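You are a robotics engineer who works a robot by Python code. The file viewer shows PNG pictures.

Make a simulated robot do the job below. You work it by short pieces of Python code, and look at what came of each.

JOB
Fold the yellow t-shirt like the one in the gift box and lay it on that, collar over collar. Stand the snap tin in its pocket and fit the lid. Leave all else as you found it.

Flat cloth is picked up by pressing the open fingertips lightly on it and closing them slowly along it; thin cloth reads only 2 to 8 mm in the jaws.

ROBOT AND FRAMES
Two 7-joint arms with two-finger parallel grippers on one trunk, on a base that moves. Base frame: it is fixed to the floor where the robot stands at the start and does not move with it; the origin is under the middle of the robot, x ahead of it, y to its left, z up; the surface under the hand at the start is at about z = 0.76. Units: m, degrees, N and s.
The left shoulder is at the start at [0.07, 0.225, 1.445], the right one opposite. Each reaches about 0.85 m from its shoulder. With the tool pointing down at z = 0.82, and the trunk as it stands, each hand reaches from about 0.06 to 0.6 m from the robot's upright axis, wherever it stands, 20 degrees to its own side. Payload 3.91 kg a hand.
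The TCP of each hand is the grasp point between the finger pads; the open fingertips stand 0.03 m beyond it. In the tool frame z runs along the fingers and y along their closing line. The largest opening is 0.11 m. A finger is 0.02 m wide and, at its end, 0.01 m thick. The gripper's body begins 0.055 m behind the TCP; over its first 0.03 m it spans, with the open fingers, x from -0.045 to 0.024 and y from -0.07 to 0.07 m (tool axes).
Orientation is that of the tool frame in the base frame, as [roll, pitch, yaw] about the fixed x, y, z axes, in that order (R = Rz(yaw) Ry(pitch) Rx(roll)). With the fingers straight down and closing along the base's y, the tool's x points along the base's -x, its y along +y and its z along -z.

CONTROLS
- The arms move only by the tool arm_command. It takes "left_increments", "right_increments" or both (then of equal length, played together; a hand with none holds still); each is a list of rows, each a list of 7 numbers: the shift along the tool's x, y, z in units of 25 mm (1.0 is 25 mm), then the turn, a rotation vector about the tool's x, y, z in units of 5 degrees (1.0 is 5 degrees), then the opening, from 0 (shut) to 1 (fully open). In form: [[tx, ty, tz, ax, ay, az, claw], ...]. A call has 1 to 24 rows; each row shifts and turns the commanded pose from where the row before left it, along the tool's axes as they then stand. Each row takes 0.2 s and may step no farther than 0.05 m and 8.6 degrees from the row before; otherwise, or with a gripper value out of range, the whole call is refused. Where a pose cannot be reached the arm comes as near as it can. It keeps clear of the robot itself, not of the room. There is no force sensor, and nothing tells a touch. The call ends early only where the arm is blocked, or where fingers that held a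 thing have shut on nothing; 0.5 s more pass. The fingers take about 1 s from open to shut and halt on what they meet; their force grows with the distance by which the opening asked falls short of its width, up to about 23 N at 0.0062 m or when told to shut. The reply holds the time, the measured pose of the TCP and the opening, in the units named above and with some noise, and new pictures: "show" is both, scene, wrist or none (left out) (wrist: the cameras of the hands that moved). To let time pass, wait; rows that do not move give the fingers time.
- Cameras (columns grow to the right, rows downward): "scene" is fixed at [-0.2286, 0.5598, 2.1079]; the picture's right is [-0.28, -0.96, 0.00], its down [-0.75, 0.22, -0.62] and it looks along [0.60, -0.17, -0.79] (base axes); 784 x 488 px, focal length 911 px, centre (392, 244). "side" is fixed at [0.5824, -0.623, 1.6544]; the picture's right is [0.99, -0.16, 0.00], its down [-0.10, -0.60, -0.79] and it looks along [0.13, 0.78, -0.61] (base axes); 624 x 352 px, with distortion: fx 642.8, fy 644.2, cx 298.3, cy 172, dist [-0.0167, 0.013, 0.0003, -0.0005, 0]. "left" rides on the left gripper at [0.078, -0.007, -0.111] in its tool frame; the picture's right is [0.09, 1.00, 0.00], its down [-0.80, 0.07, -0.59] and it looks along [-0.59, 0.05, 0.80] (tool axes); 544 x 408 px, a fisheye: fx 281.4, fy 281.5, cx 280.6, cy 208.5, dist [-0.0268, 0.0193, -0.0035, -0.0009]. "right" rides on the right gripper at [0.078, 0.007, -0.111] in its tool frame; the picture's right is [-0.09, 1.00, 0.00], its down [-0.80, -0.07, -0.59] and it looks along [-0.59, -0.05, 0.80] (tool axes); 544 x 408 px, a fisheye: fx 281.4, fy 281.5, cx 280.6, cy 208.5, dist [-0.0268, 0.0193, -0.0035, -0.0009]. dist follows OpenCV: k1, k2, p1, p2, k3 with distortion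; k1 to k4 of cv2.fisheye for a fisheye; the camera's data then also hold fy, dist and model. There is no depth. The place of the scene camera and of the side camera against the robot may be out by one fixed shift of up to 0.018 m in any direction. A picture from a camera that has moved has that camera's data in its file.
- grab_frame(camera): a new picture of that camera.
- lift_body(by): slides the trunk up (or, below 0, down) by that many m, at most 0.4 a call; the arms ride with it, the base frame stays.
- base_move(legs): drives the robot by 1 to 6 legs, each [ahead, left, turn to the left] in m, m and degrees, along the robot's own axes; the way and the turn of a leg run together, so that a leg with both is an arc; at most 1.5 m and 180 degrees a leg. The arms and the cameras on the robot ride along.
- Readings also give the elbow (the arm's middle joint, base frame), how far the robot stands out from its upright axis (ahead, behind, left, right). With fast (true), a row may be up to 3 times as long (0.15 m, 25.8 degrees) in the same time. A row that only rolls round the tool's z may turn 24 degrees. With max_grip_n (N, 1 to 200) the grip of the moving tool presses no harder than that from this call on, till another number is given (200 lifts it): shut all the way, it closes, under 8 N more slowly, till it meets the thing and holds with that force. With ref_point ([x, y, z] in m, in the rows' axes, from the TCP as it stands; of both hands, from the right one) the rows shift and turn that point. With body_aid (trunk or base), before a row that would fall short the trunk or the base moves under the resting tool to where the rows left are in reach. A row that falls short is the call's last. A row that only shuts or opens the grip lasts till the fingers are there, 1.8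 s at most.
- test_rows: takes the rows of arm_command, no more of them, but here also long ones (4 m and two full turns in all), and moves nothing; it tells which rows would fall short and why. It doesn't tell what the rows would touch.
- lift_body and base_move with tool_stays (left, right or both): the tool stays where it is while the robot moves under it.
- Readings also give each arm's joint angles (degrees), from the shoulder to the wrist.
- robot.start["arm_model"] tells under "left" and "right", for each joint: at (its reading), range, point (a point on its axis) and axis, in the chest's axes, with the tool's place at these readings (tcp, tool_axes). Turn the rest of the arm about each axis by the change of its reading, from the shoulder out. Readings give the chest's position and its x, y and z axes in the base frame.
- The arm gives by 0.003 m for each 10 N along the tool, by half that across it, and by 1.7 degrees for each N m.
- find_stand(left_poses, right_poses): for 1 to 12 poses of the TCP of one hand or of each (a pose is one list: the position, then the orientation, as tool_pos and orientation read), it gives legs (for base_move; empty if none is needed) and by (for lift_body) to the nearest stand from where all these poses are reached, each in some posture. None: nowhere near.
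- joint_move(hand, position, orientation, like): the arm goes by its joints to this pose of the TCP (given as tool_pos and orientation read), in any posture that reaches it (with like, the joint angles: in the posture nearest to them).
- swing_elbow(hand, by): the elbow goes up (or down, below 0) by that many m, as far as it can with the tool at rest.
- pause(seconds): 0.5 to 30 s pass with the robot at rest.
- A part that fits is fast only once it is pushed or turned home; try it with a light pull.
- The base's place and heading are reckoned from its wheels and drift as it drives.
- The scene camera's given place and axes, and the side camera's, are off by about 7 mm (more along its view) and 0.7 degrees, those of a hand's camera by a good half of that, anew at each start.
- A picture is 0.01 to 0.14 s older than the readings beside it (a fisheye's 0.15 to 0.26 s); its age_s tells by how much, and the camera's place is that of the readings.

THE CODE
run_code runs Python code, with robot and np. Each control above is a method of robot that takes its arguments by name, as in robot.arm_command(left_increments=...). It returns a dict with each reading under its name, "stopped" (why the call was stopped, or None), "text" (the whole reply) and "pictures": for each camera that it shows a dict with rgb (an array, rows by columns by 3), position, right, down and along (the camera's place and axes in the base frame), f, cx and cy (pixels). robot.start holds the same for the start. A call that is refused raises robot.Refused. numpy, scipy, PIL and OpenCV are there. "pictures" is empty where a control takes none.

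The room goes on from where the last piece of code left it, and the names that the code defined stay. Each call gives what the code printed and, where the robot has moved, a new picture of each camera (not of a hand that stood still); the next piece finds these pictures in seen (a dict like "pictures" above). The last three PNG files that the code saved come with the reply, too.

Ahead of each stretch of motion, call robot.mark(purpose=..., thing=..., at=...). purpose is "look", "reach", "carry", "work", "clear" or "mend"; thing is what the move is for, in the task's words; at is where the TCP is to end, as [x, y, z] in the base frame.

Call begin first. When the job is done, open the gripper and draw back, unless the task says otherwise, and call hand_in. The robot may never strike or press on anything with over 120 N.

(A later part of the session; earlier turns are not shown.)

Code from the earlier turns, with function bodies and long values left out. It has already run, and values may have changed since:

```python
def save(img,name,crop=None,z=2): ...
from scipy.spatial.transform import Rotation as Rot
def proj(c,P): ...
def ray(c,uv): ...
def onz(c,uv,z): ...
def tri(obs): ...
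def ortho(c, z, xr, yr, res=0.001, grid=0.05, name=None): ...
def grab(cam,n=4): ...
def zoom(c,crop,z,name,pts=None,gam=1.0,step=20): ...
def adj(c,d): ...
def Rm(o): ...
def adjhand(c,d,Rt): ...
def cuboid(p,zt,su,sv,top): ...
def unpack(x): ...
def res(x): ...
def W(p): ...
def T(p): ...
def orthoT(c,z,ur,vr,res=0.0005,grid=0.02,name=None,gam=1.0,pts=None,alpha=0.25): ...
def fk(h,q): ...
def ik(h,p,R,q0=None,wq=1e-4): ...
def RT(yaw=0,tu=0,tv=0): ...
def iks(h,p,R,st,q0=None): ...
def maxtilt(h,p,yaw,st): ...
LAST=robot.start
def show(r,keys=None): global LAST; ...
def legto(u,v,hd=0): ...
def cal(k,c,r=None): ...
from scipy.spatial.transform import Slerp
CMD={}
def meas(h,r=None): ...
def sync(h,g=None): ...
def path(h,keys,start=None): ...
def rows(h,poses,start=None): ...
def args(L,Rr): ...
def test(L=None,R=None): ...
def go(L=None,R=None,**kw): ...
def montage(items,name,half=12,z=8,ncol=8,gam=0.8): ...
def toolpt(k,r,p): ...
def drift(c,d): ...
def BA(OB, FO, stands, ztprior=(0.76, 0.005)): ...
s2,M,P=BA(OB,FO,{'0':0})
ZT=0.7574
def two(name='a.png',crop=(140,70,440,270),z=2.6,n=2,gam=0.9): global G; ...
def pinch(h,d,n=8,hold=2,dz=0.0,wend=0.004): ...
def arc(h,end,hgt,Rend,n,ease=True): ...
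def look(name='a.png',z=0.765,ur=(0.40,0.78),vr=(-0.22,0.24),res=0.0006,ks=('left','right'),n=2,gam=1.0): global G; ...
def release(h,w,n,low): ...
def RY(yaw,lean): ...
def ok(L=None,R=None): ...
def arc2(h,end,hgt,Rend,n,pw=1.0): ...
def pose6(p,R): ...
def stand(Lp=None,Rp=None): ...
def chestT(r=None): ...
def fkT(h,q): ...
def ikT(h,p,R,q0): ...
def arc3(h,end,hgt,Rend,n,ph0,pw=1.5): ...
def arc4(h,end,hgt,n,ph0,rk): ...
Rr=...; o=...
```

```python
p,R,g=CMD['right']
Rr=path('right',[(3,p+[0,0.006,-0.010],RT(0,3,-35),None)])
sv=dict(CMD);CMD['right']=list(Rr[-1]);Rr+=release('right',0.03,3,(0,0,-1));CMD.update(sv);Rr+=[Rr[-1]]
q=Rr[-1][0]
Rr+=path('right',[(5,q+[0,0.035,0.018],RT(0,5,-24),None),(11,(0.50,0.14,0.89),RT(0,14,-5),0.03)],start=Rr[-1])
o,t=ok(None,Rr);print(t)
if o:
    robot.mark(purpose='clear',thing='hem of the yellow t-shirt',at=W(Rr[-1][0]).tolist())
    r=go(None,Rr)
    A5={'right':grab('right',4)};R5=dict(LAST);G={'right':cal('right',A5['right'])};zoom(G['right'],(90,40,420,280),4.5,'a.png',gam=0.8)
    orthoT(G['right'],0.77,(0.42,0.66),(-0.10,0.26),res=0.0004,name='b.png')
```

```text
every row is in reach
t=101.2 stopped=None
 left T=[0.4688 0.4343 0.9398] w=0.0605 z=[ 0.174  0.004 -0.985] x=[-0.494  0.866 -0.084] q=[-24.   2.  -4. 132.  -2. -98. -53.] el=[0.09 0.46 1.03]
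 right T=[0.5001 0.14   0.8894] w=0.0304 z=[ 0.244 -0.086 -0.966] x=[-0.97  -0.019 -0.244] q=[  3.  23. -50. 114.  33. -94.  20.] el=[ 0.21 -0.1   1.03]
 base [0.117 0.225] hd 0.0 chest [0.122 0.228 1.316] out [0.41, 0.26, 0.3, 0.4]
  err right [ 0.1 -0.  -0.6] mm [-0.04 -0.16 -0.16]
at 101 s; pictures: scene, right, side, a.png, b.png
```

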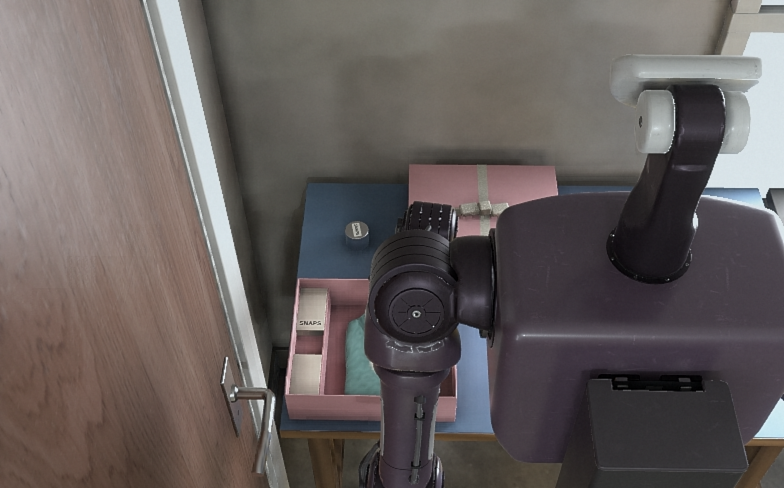

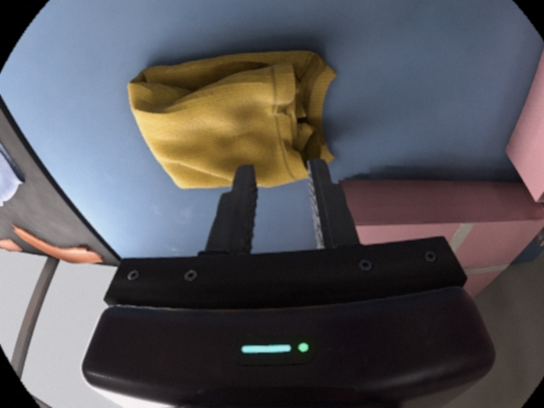

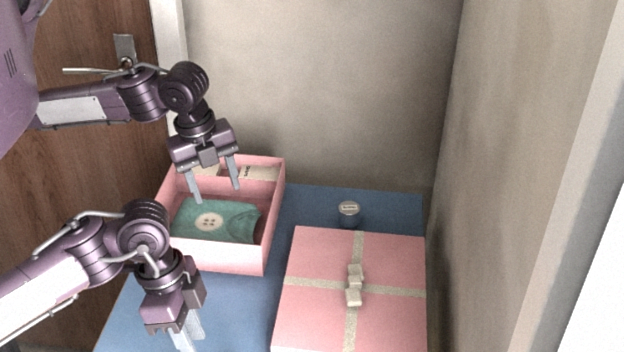

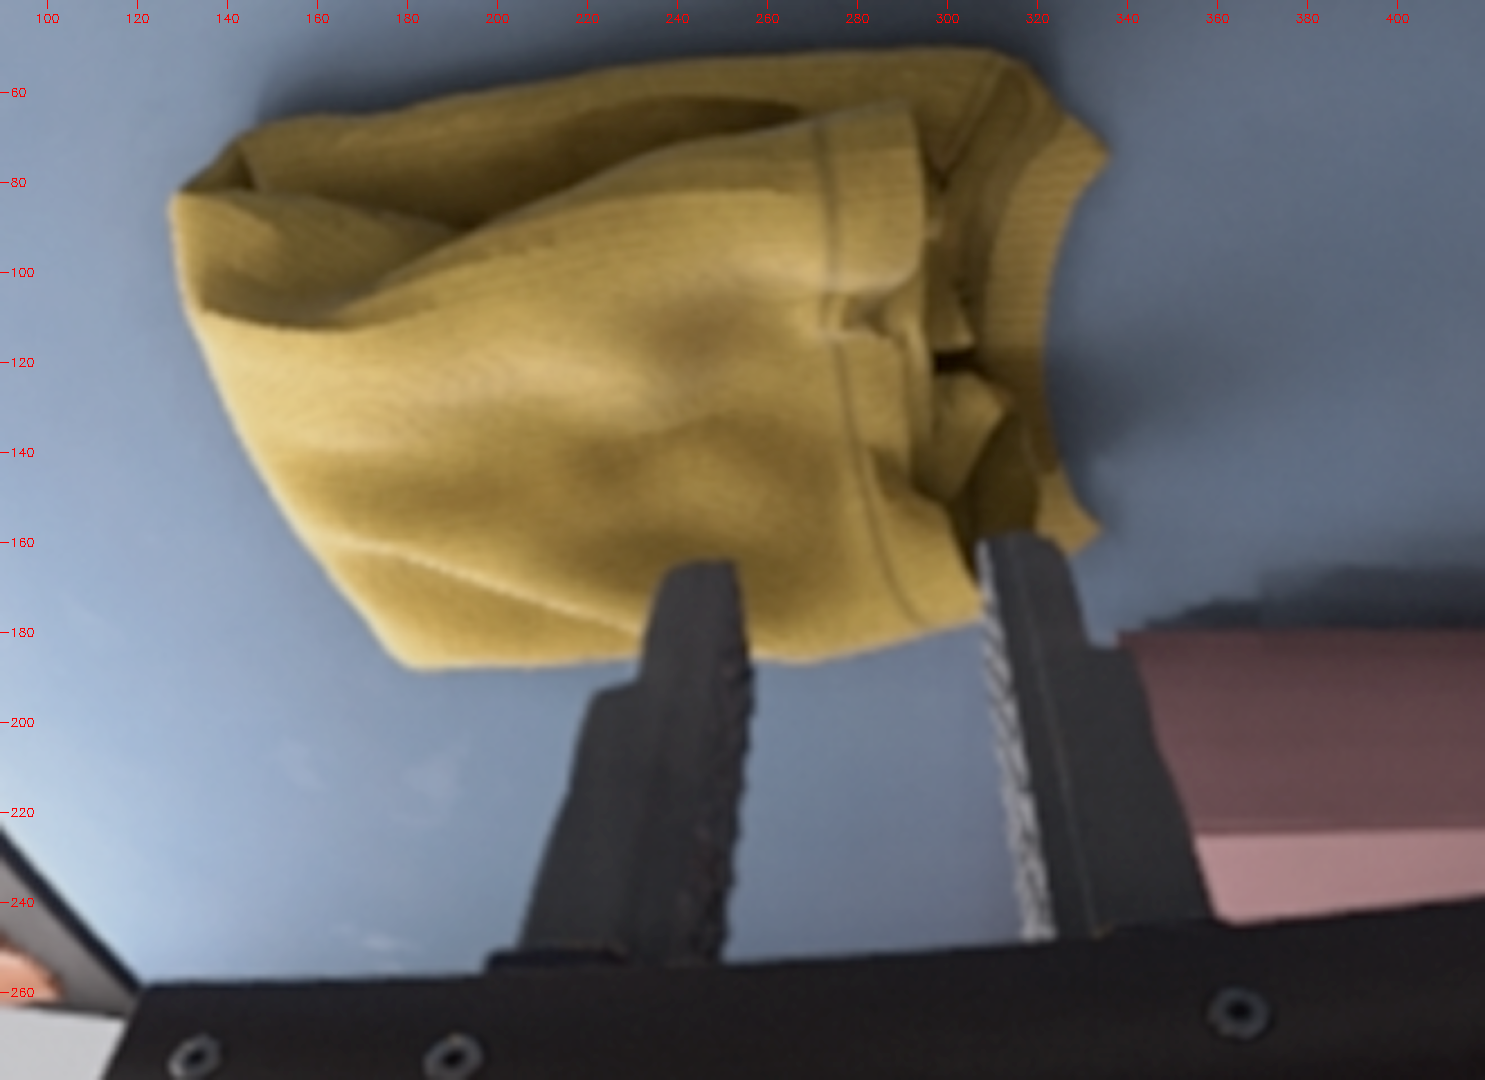

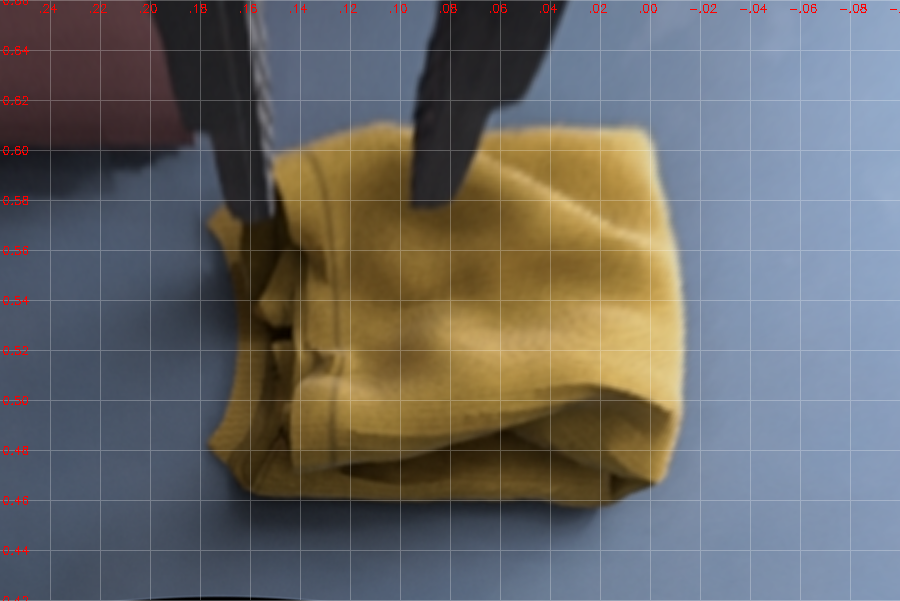

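```python
for al in(0,15,30,45):
    R=RT(-90,90-al);tip=np.array([0.305,0.29,0.765]);p=tip-0.03*R[:,2]
    print('al',al);stand([(p,R),(p-0.07*R[:,2],R)])
for tl in(-20,-30,-40):
    R=RT(-90,tl);tip=np.array([0.475,0.5,0.81]);print('lay',tl);stand([(tip-0.03*R[:,2],R),((0.40,0.5,0.96),RT(-90,0))])
for st in[(0.117,0.228,0,1.316),(0.117,0.228,0,1.40),(0.0,0.12,0,1.316),(0.0,0.10,0,1.25),(0.03,0.08,0,1.316)]:
    print(st)
    for al in(0,15,30):
        R=RT(-90,90-al);p=np.array([0.305,0.29,0.765])-0.03*R[:,2];q,e,el=iks('left',p,R,st,[-30,5,0,70,0,40,-90]);print('  ',al,np.round(q),round(e,4),np.round(el,2))
    R=RT(-90,-30);q,e,el=iks('left',np.array([0.475,0.5,0.81])-0.03*R[:,2],R,st,[0,5,0,80,0,-100,-90]);print('   lay',np.round(q),round(e,4),np.round(el,2))
```

```text
al 0
legs: [[-0.075, -0.075, 0.0]]
by: -0.1
al 15
legs: [[0.0, -0.15, 0.0]]
by: 0.0
al 30
legs: [[0.0, -0.075, 0.0]]
by: 0.0
al 45
legs: []
by: 0.0
lay -20
legs: []
by: 0.0
lay -30
legs: []
by: 0.0
lay -40
legs: [[0.0, 0.0, -15.0]]
by: 0.0
(0.117, 0.228, 0, 1.316)
   0 [ -46.  -11.  -14.   63.    6.   71. -102.] 0.0 [-0.01  0.39  1.1 ]
   15 [ -56.  -11.  -16.   81.    9.   49. -102.] 0.0 [-0.05  0.39  1.14]
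   30 [ -63.  -10.  -20.   95.   12.   27. -104.] 0.0 [-0.07  0.39  1.17]
   lay [   1.    3.    5.   88.    0. -113.  -96.] 0.0272 [0.21 0.47 1.02]
(0.117, 0.228, 0, 1.4)
   0 [ -13.  -14.   -3.    8.    0.   95. -104.] 0.0013 [0.14 0.38 1.11]
   15 [ -39.  -13.   -9.   54.    6.   60. -101.] 0.0 [0.01 0.38 1.16]
   30 [ -49.  -13.  -13.   73.    9.   35. -101.] 0.0 [-0.02  0.38  1.2 ]
   lay [   7.    3.    4.   68.   -1. -106.  -94.] 0.0 [0.24 0.47 1.11]
(0.0, 0.12, 0, 1.316)
   0 [-39.  -4.  -5.  73.   3.  55. -94.] 0.0 [-0.1   0.32  1.07]
   15 [-47.  -3.  -6.  90.   4.  32. -94.] 0.0 [-0.14  0.32  1.1 ]
   30 [-51.  -3.  -7. 102.   6.   9. -95.] 0.0 [-0.15  0.32  1.11]
   lay [  34.   13.    8.   44.   -4. -109. -101.] 0.0 [0.25 0.41 1.09]
(0.0, 0.1, 0, 1.25)
   0 [-49.  -1.  -5.  92.   3.  47. -92.] 0.0 [-0.15  0.31  1.04]
   15 [-56.  -1.  -5. 106.   4.  25. -93.] 0.0 [-0.17  0.32  1.07]
   30 [-59.  -1.  -6. 117.   5.   2. -93.] 0.0 [-0.18  0.32  1.08]
   lay [  35.   16.    7.   49.    0. -113. -107.] 0.0262 [0.25 0.41 1.03]
(0.03, 0.08, 0, 1.316)
   0 [-42.  -1.  -2.  74.   1.  58. -91.] 0.0 [-0.09  0.3   1.08]
   15 [-51.  -0.  -2.  90.   2.  35. -90.] 0.0 [-0.12  0.3   1.11]
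   30 [-56.   0.  -3. 104.   3.  12. -90.] 0.0 [-0.14  0.3   1.13]
   lay [  28.   16.   12.   50.   -5. -110. -104.] 0.0 [0.25 0.39 1.07]
at 101 s; pictures: scene, side
```

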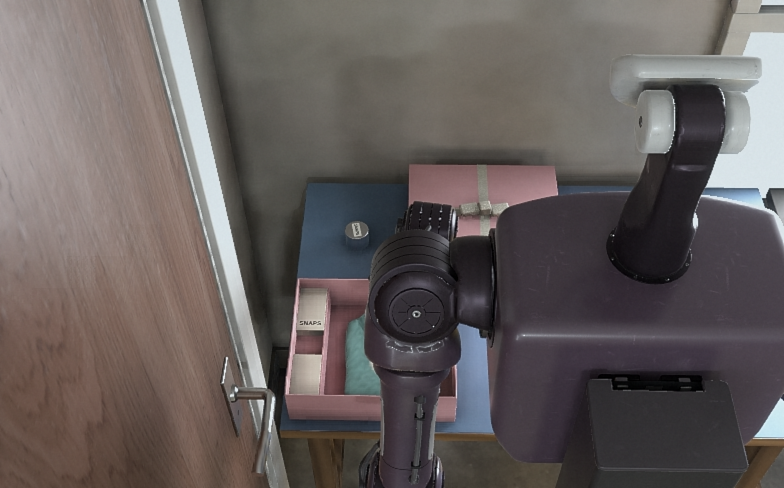

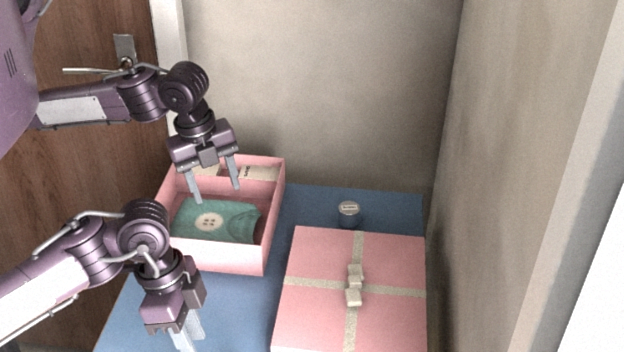

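```python
leg=legto(0.04,0.11);print(leg)
robot.mark(purpose='reach',thing='folded yellow t-shirt',at=W([0.53,0.085,0.86]).tolist())
r=robot.base_move(legs=[leg]);show(r)
sync('left',0.06);sync('right',0.03)
L=path('left',[(3,CMD['left'][0]+[0.02,-0.02,0],RT(-66,9),None),(13,(0.528,0.088,0.865),RT(-90,0),0.075)])
Rr=path('right',[(8,(0.42,-0.17,0.93),RT(0,14),0.06),(13,None,None,None)])
o,t=ok(L,Rr);print(t)
if o:
    r=go(L,Rr)
    A6={'left':grab('left',4)};R6=dict(LAST);G={'left':cal('left',A6['left'])};zoom(G['left'],(130,40,460,280),4.5,'a.png',gam=1.0)
    orthoT(G['left'],0.775,(0.42,0.66),(-0.10,0.26),res=0.0004,name='b.png')
```

```text
[-0.07680175358169924, -0.1150658800445772, 0.0]
t=103.0 stopped=None
 left T=[0.3917 0.3197 0.9404] w=0.0605 z=[ 0.174  0.004 -0.985] x=[-0.492  0.866 -0.084] q=[-24.   2.  -4. 132.  -2. -98. -53.] el=[0.01 0.35 1.03]
 right T=[0.4233 0.0255 0.8896] w=0.0304 z=[ 0.246 -0.086 -0.965] x=[-0.969 -0.019 -0.245] q=[  3.  23. -50. 114.  33. -94.  20.] el=[ 0.14 -0.21  1.03]
 base [0.045 0.115] hd 0.2 chest [0.045 0.114 1.316] out [0.41, 0.26, 0.29, 0.4]
left hand would fall short: row 12, 13 (row 12: the arm would meet the robot's body; short by 0.017 m and 3.0 degrees; another posture of the arm reaches the last pose; with body_aid the robot looks for a place from which the rows are in reach)
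at 103 s; pictures: scene, right, left, side
```

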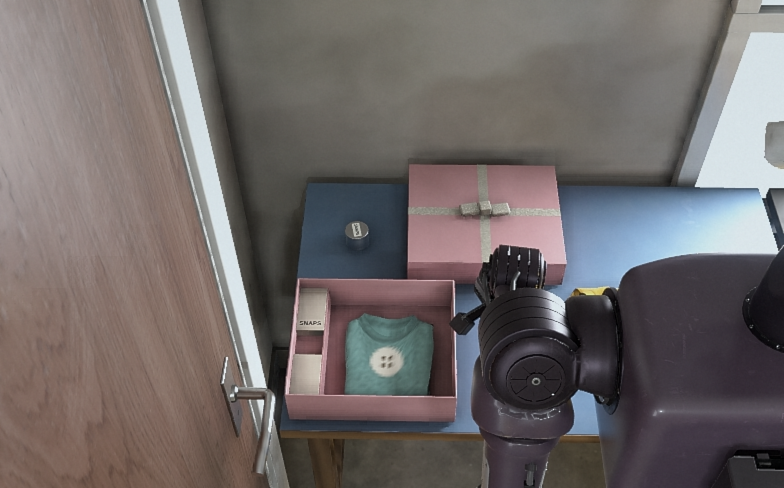

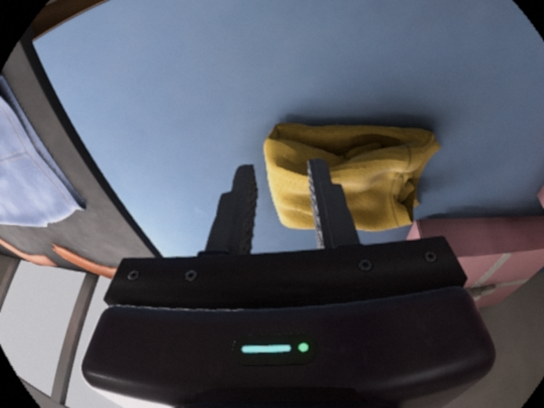

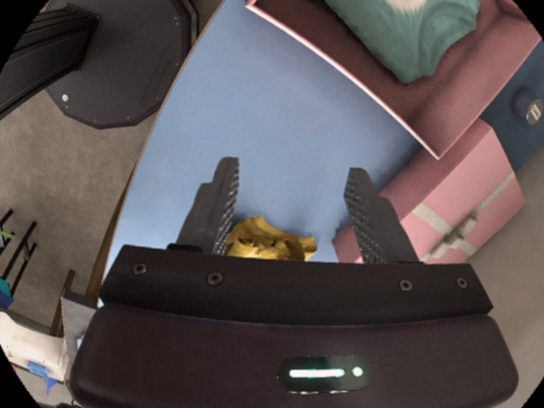

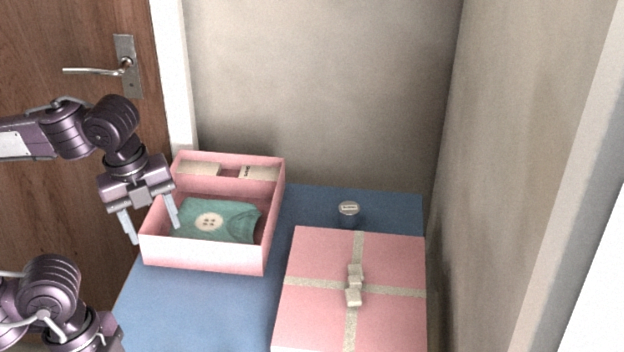

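```python
A6={k:grab(k,4) for k in('left','right')};R6=dict(LAST);G={k:cal(k,A6[k]) for k in A6}
zoom(G['right'],(250,110,450,245),7,'a.png',gam=0.75)
zoom(G['left'],(210,200,330,265),10,'b.png',gam=0.75)
for name,keys in {'low':[(6,(0.47,0.22,0.87),RT(-75,8,-8),0.07),(13,(0.528,0.095,0.84),RT(-90,0,-4),0.075),(17,(0.528,0.088,0.80),RT(-90),None)],
 'lean':[(6,(0.47,0.22,0.90),RT(-75,12,-12),0.07),(13,(0.528,0.095,0.86),RT(-90,6,-10),0.075),(17,(0.528,0.088,0.80),RT(-90),None)]}.items():
    L=path('left',keys);print(name,ok(L,None)[1])
```

```text
low every row is in reach
lean left hand would fall short: row 11 (row 11: the arm would meet the robot's body; short by 0.021 m and 2.0 degrees; another posture of the arm reaches the last pose; with body_aid the robot looks for a place from which the rows are in reach)
at 103 s; pictures: scene, side, a.png, b.png
```

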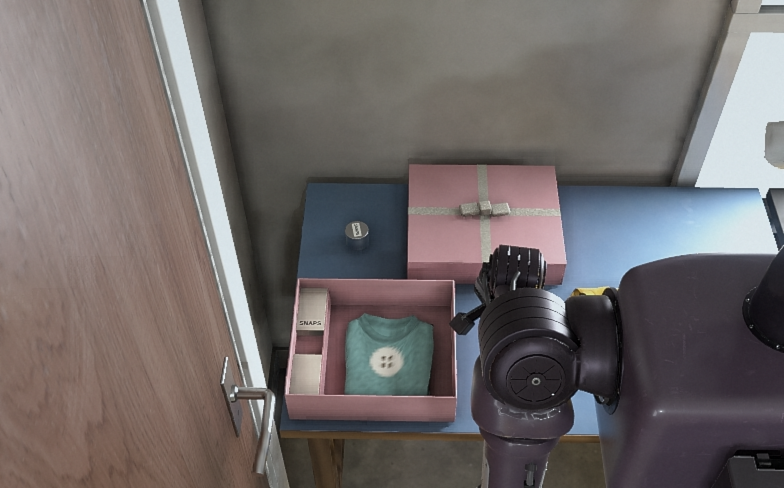

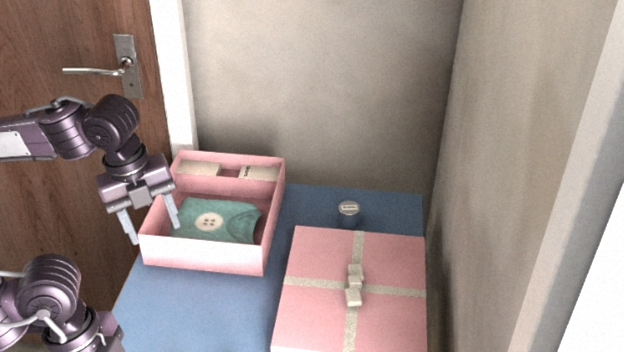

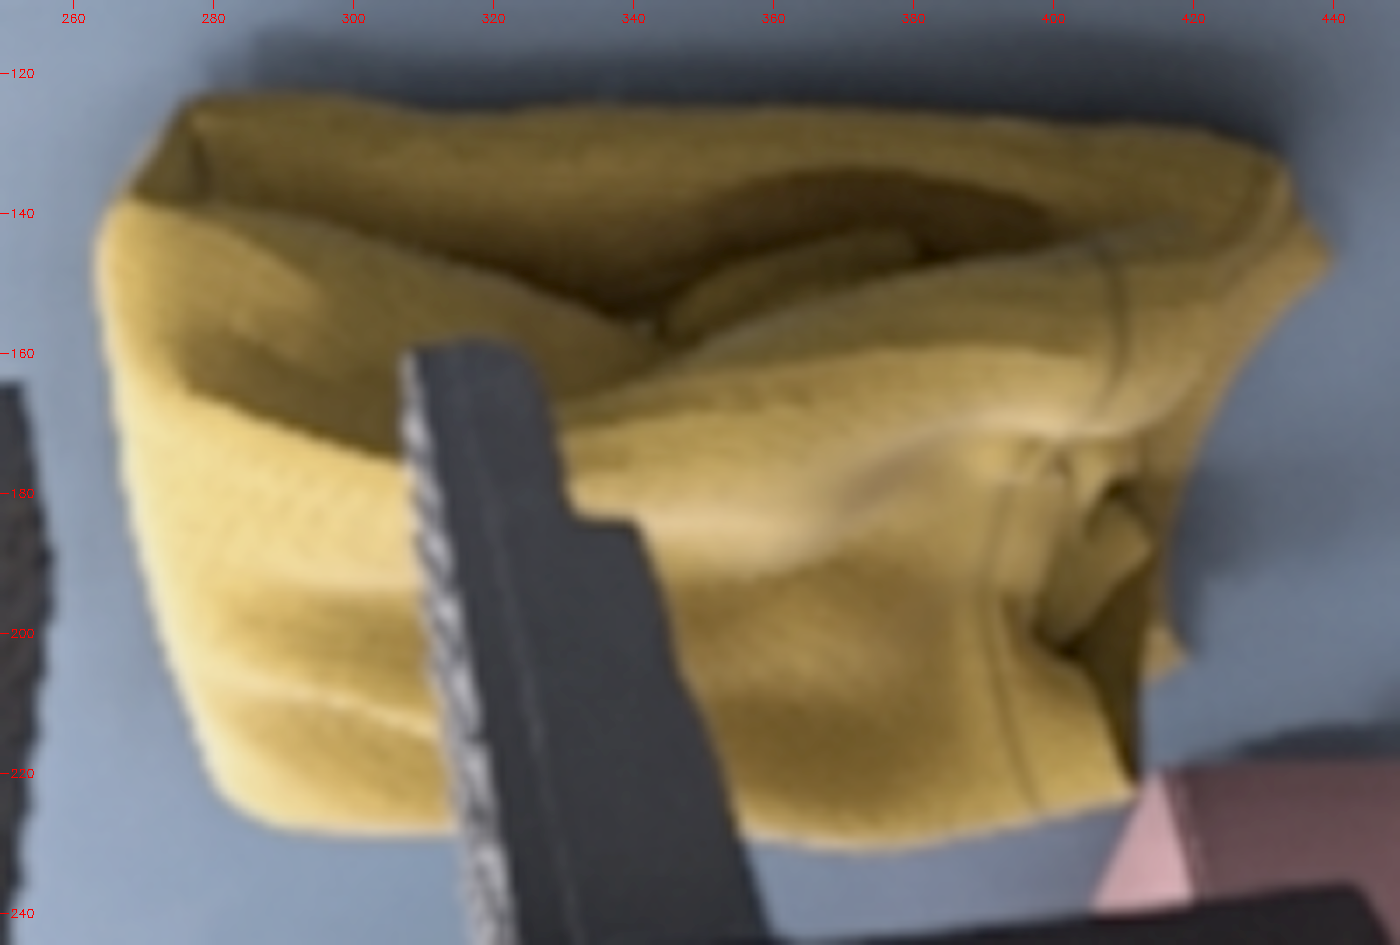

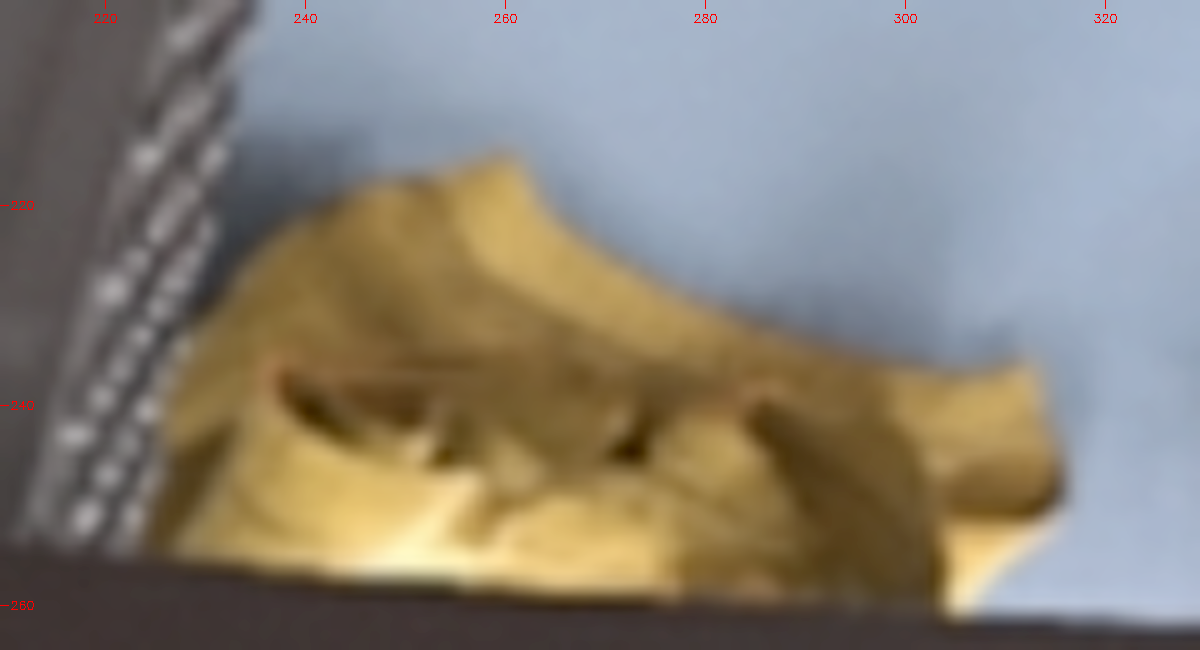

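```python
c5=cal('right',A5['right'],R5);c6=G['right']
for n,a,b in [('hemNear',(291,63),(418,143)),('hemFar',(308,175),(411.5,223)),('kinkNear',(128,82),(266,139)),('colN',(336,74),(440,147)),('colF',(334,157),(419,203)),('stitchC',(274,113),(393,178)),('foldFar',(180,188),(284,226)),('kinkLow',(146,81),(279,137)),('flapTip',(314,129),(414,187))]:
    p,e=tri([(c5,a),(c6,b)]);print(n,T(p),e)
pts=[proj(G['left'],cuboid(M['box'],ZT,a,b,1)) for a,b in[(-1,-1),(1,-1)]]+[proj(G['left'],cuboid(M['lid'],ZT,a,b,1)) for a,b in[(-1,1),(1,1),(-1,-1)]]+[proj(G['left'],P[k]) for k in('tin','knot')]
zoom(G['left'],(200,0,544,280),4,'c.png',pts=pts,gam=0.8)
```

```text
hemNear [0.4699 0.1427 0.776 ] [array([-0.1,  0.2]), array([ 0. , -0.1])]
hemFar [0.5617 0.1522 0.8027] [array([ 0.4, -1. ]), array([-0.4,  0.7])]
kinkNear [0.4648 0.0005 0.7758] [array([-0.3,  0.7]), array([ 0.3, -0.6])]
colN [0.4872 0.1784 0.759 ] [array([ 0.2, -0.3]), array([-0.2,  0.2])]
colF [0.5798 0.1787 0.7582] [array([ 0.3, -0.5]), array([-0.3,  0.4])]
stitchC [0.5139 0.1251 0.7783] [array([-0.3,  0.7]), array([ 0.3, -0.5])]
foldFar [0.6053 0.0041 0.7724] [array([ 0.1, -0.3]), array([-0.1,  0.3])]
kinkLow [0.4729 0.0106 0.7629] [array([-0.2,  0.5]), array([ 0.2, -0.5])]
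flapTip [0.5386 0.1581 0.768 ] [array([-0.1,  0.3]), array([ 0.1, -0.3])]
at 103 s; pictures: c.png
```

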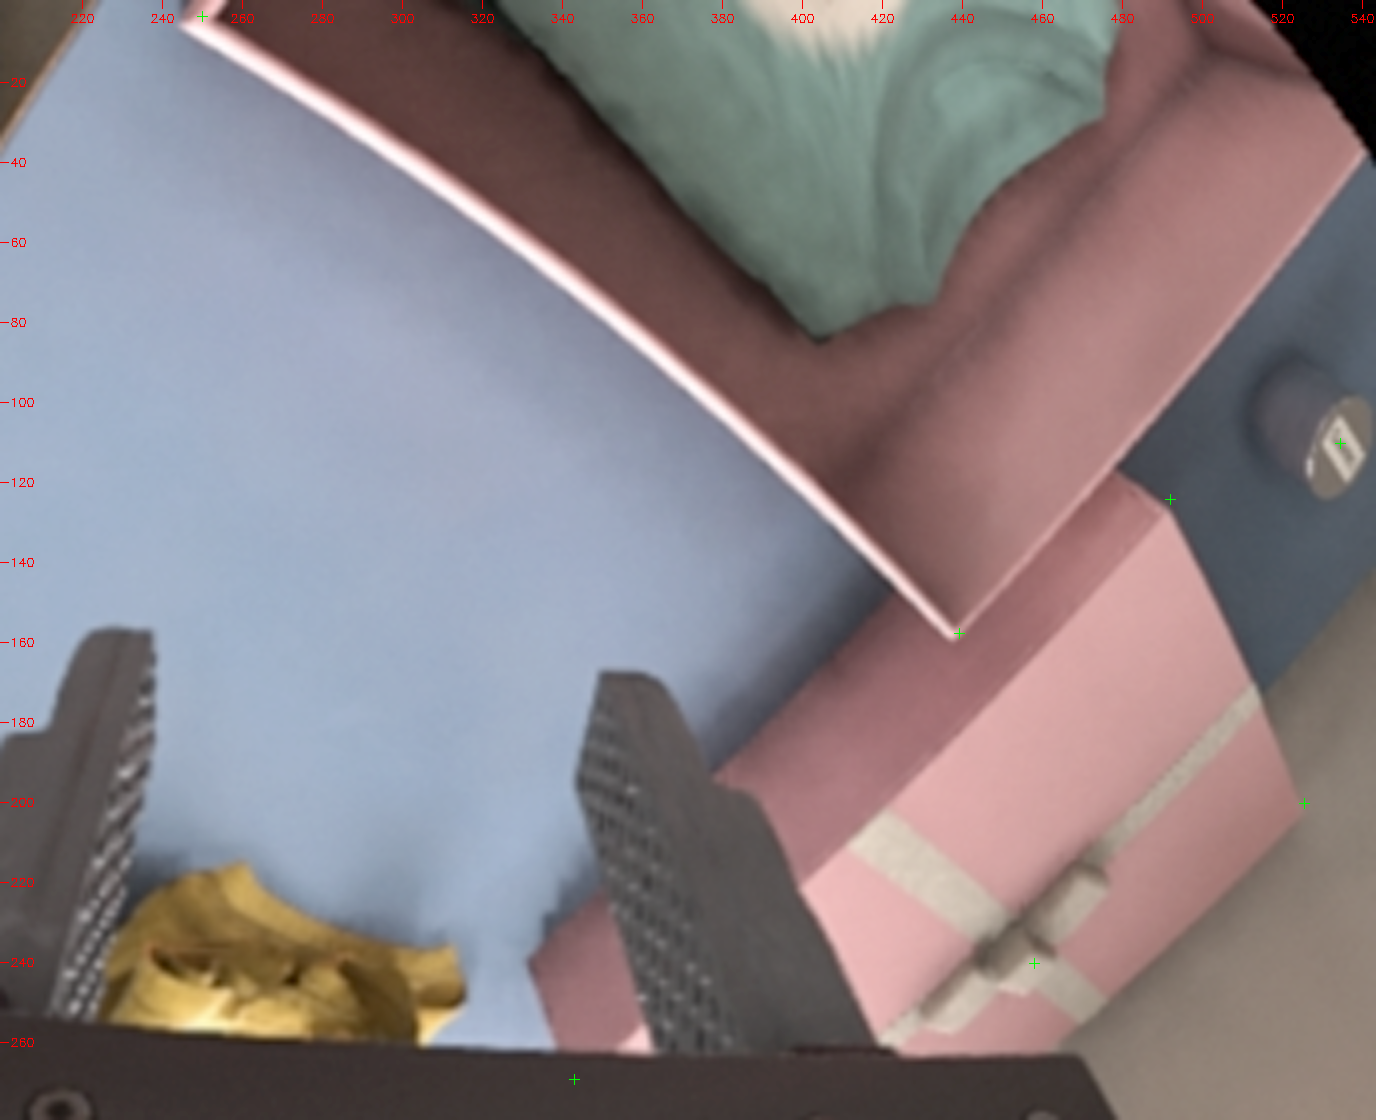

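```python
L=path('left',[(6,(0.465,0.24,0.875),RT(-75,8,-6),0.045),(11,(0.522,0.142,0.848),RT(-90,5,-3),0.024)])
Rr=path('right',[(8,(0.42,-0.17,0.93),RT(0,14),0.06),(11,None,None,None)])
o,t=ok(L,Rr);print(t)
if o:
    robot.mark(purpose='reach',thing='hem corner of the folded yellow t-shirt',at=W(L[-1][0]).tolist())
    r=go(L,Rr)
    A7={'left':grab('left',4)};R7=dict(LAST);G={'left':cal('left',A7['left'])};zoom(G['left'],(170,70,440,270),5.5,'a.png',gam=1.1)
    orthoT(G['left'],0.775,(0.42,0.66),(-0.10,0.26),res=0.0004,name='b.png')
```

```text
every row is in reach
t=106.1 stopped=None
 left T=[0.5221 0.144  0.8477] w=0.0244 z=[ 0.086 -0.054 -0.995] x=[-0.002  0.999 -0.054] q=[  9.  -5. -23.  85.  -9. -90. -58.] el=[0.18 0.31 1.02]
 right T=[ 0.4206 -0.1698  0.9299] w=0.0603 z=[ 0.24   0.002 -0.971] x=[-0.971 -0.002 -0.24 ] q=[-19.  -0.   4. 127.  28. -94. -32.] el=[ 0.03 -0.11  1.02]
 base [0.045 0.115] hd 0.2 chest [0.046 0.114 1.316] out [0.53, 0.26, 0.28, 0.34]
  err left [ 0.1  2.  -0.3] mm [-0.1   0.1   0.09]
  err right [ 0.6  0.2 -0.1] mm [0.1  0.1  0.12]
at 106 s; pictures: scene, right, left, side, a.png, b.png
```

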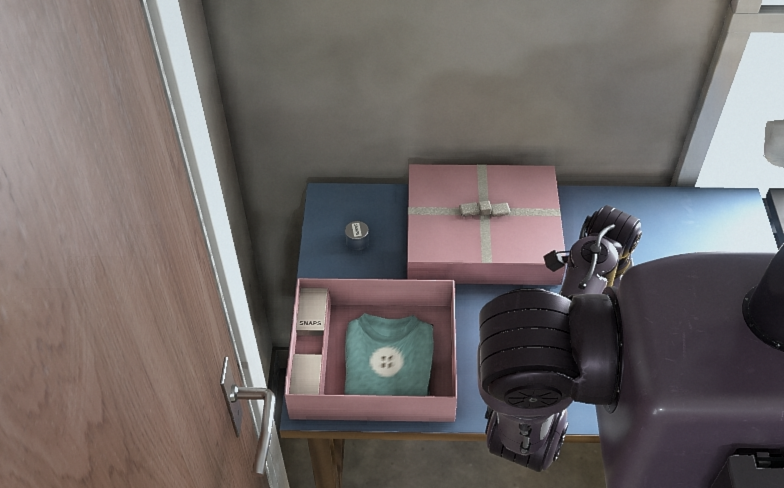

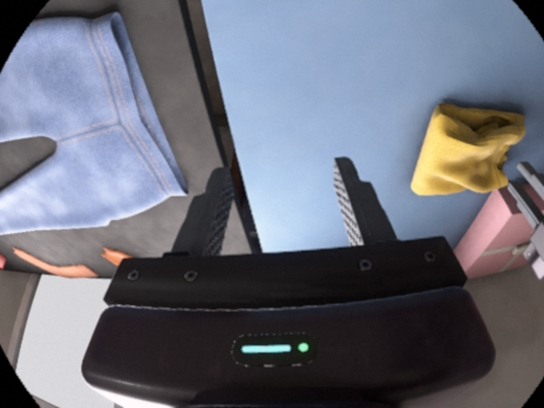

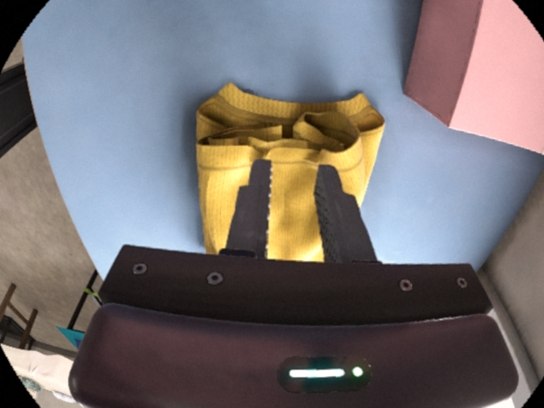

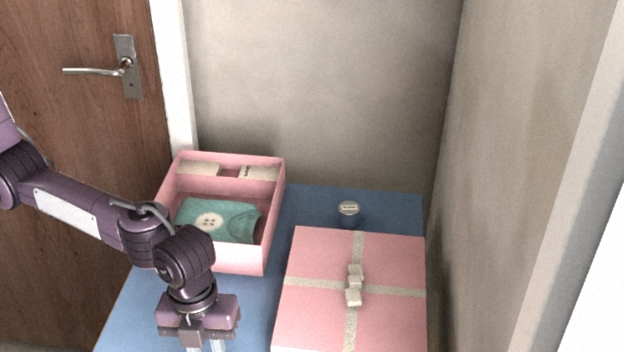

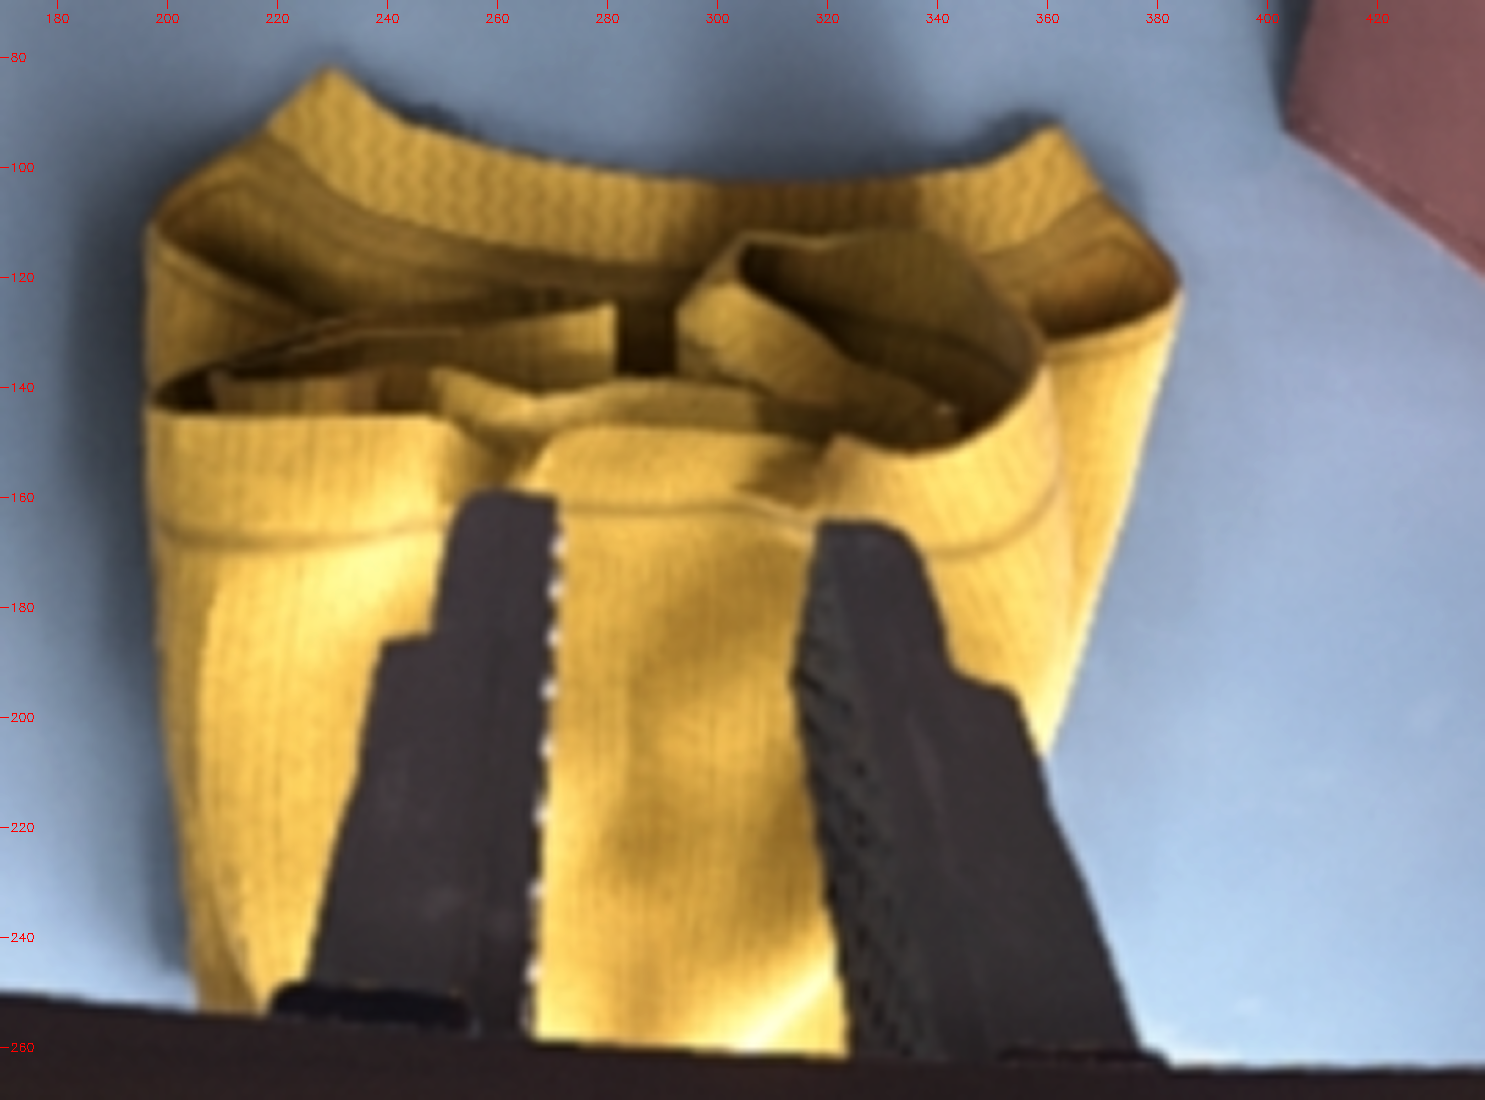

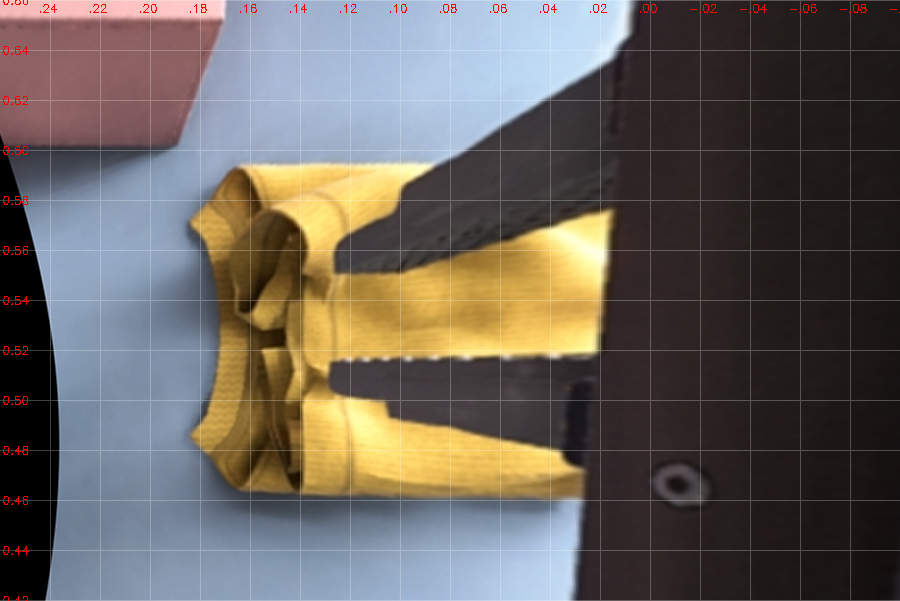

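```python
CMD['left'][0]=meas('left')[0]
L=path('left',[(3,(0.528,0.139,0.838),RT(-90),0.064),(8,(0.529,0.137,0.7985),None,None),(9,None,None,None)])
o,t=ok(L,None);print(t)
robot.mark(purpose='work',thing='press the hem of the folded yellow t-shirt flat',at=W(L[-1][0]).tolist())
r=go(L,None);G={'left':cal('left',grab('left',2))};zoom(G['left'],(150,70,460,270),4,'a.png',gam=1.1)
L=path('left',[(4,(0.529,0.128,0.832),None,0.07),(6,(0.529,0.100,0.828),None,None),(11,(0.529,0.092,0.800),None,None)])
o,t=ok(L,None);print(t)
robot.mark(purpose='reach',thing='folded yellow t-shirt',at=W(L[-1][0]).tolist())
r=go(L,None);G={'left':cal('left',grab('left',2))};zoom(G['left'],(150,20,460,270),4,'b.png',gam=1.1)
```

```text
every row is in reach
t=108.0 stopped=None
 left T=[0.5295 0.1371 0.7998] w=0.0644 z=[ 0.005  0.004 -1.   ] x=[-0.003  1.     0.003] q=[ 15.  -6. -25.  70.  -8. -86. -56.] el=[0.21 0.3  1.03]
 right T=[ 0.4202 -0.1698  0.93  ] w=0.0603 z=[ 0.242  0.002 -0.97 ] x=[-0.97  -0.002 -0.242] q=[-19.  -0.   4. 127.  28. -94. -32.] el=[ 0.03 -0.11  1.03]
 base [0.045 0.115] hd 0.2 chest [0.046 0.114 1.316] out [0.54, 0.26, 0.28, 0.34]
  err left [0.5 0.1 1.3] mm [ 0.2 -0.3  0.2]
every row is in reach
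t=111.4 stopped=None
 left T=[0.5295 0.0926 0.8017] w=0.0685 z=[-0.002  0.002 -1.   ] x=[-0.003  1.     0.002] q=[ 26.  -7. -29.  58. -44. -81. -18.] el=[0.26 0.29 1.06]
 right T=[ 0.42   -0.1695  0.9301] w=0.0603 z=[ 0.242  0.    -0.97 ] x=[-0.97  -0.002 -0.242] q=[-19.  -0.   4. 127.  28. -94. -32.] el=[ 0.03 -0.11  1.03]
 base [0.045 0.115] hd 0.2 chest [0.045 0.114 1.316] out [0.54, 0.26, 0.29, 0.34]
  err left [0.5 0.6 1.7] mm [0.1 0.1 0.2]
at 112 s; pictures: scene, left, side, a.png, b.png
```

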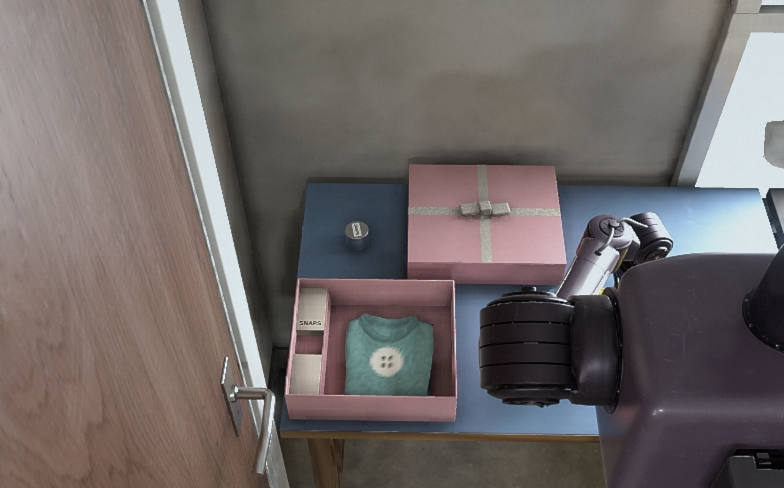

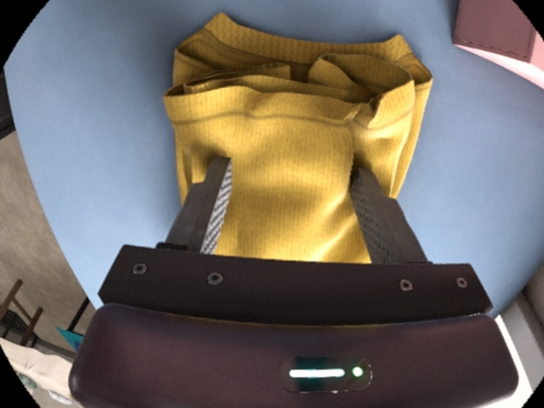

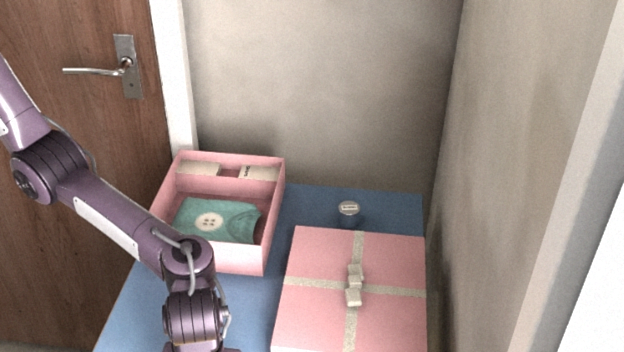

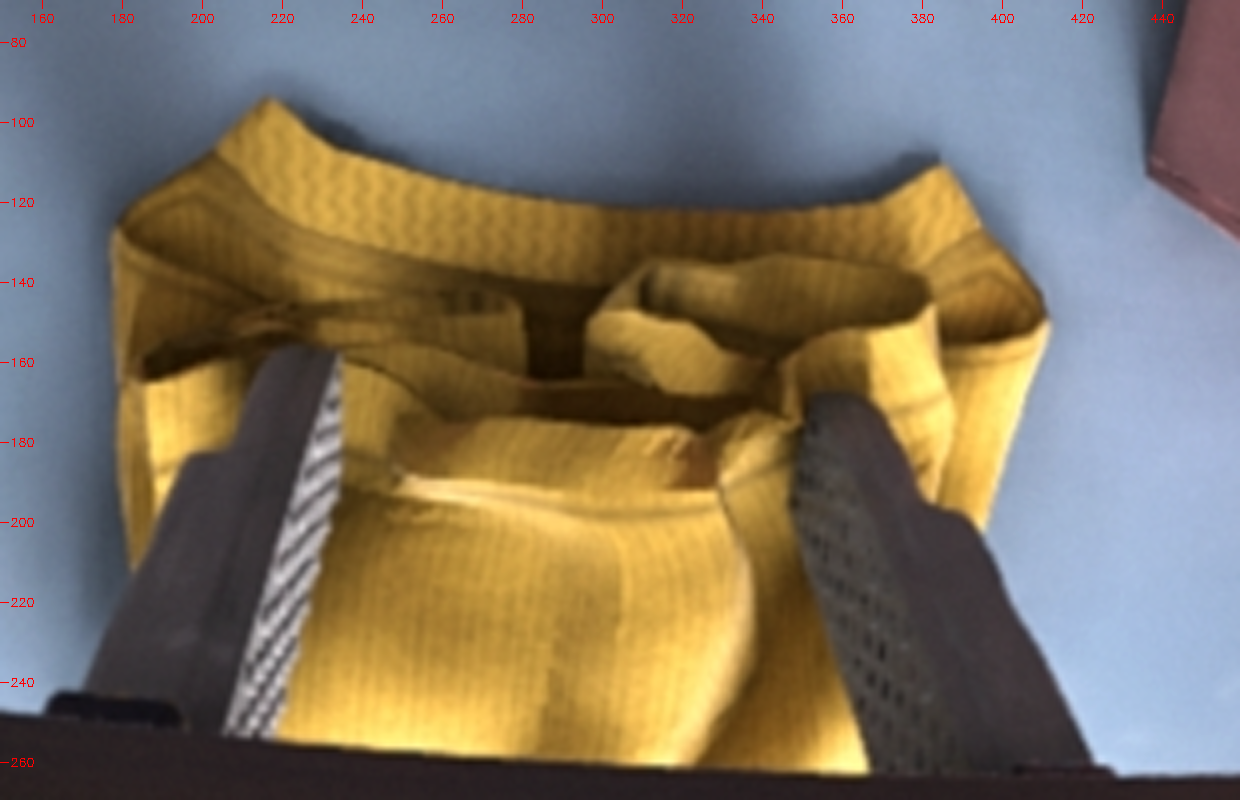

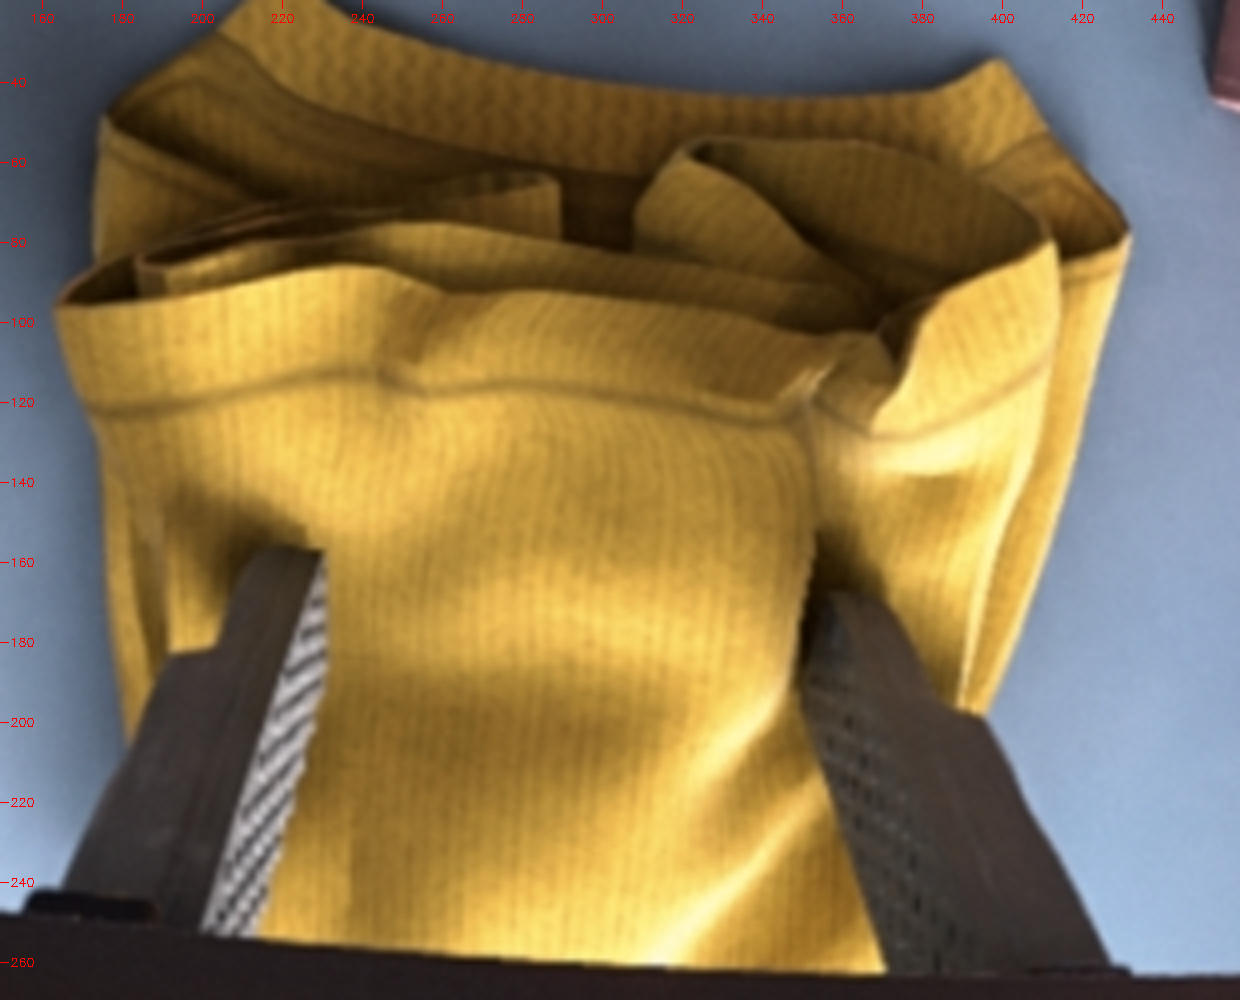

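```python
z=0.7995
L=path('left',[(1,CMD['left'][0]+[0,0,-0.0005],None,None),(8,(0.495,0.14,z),RT(-48),None),(16,(0.42,0.225,z),RT(0),None),(23,(0.346,0.255,z),None,None)])
o,t=ok(L,None);print(t)
if o:
    robot.mark(purpose='carry',thing='folded yellow t-shirt, to the table edge',at=W(L[-1][0]).tolist())
    r=go(L,None);G={'left':cal('left',grab('left',3))};zoom(G['left'],(100,0,480,270),4,'a.png',gam=1.0)
    orthoT(G['left'],0.76,(0.22,0.48),(0.10,0.42),res=0.0004,name='b.png')
```

```text
every row is in reach
t=117.8 stopped=None
 left T=[0.3476 0.2541 0.8012] w=0.0692 z=[ 0.005 -0.003 -1.   ] x=[-1.     0.    -0.005] q=[-24.   8. -16. 111. -11. -86.  29.] el=[0.01 0.38 1.04]
 right T=[ 0.4205 -0.1695  0.93  ] w=0.0603 z=[ 0.24   0.    -0.971] x=[-0.971 -0.002 -0.24 ] q=[-18.  -0.   4. 126.  28. -95. -32.] el=[ 0.04 -0.11  1.02]
 base [0.045 0.115] hd 0.2 chest [0.045 0.114 1.316] out [0.41, 0.26, 0.32, 0.34]
  err left [ 1.6 -0.9  1.7] mm [-0.2 -0.3 -0. ]
at 118 s; pictures: scene, left, side, a.png, b.png
```

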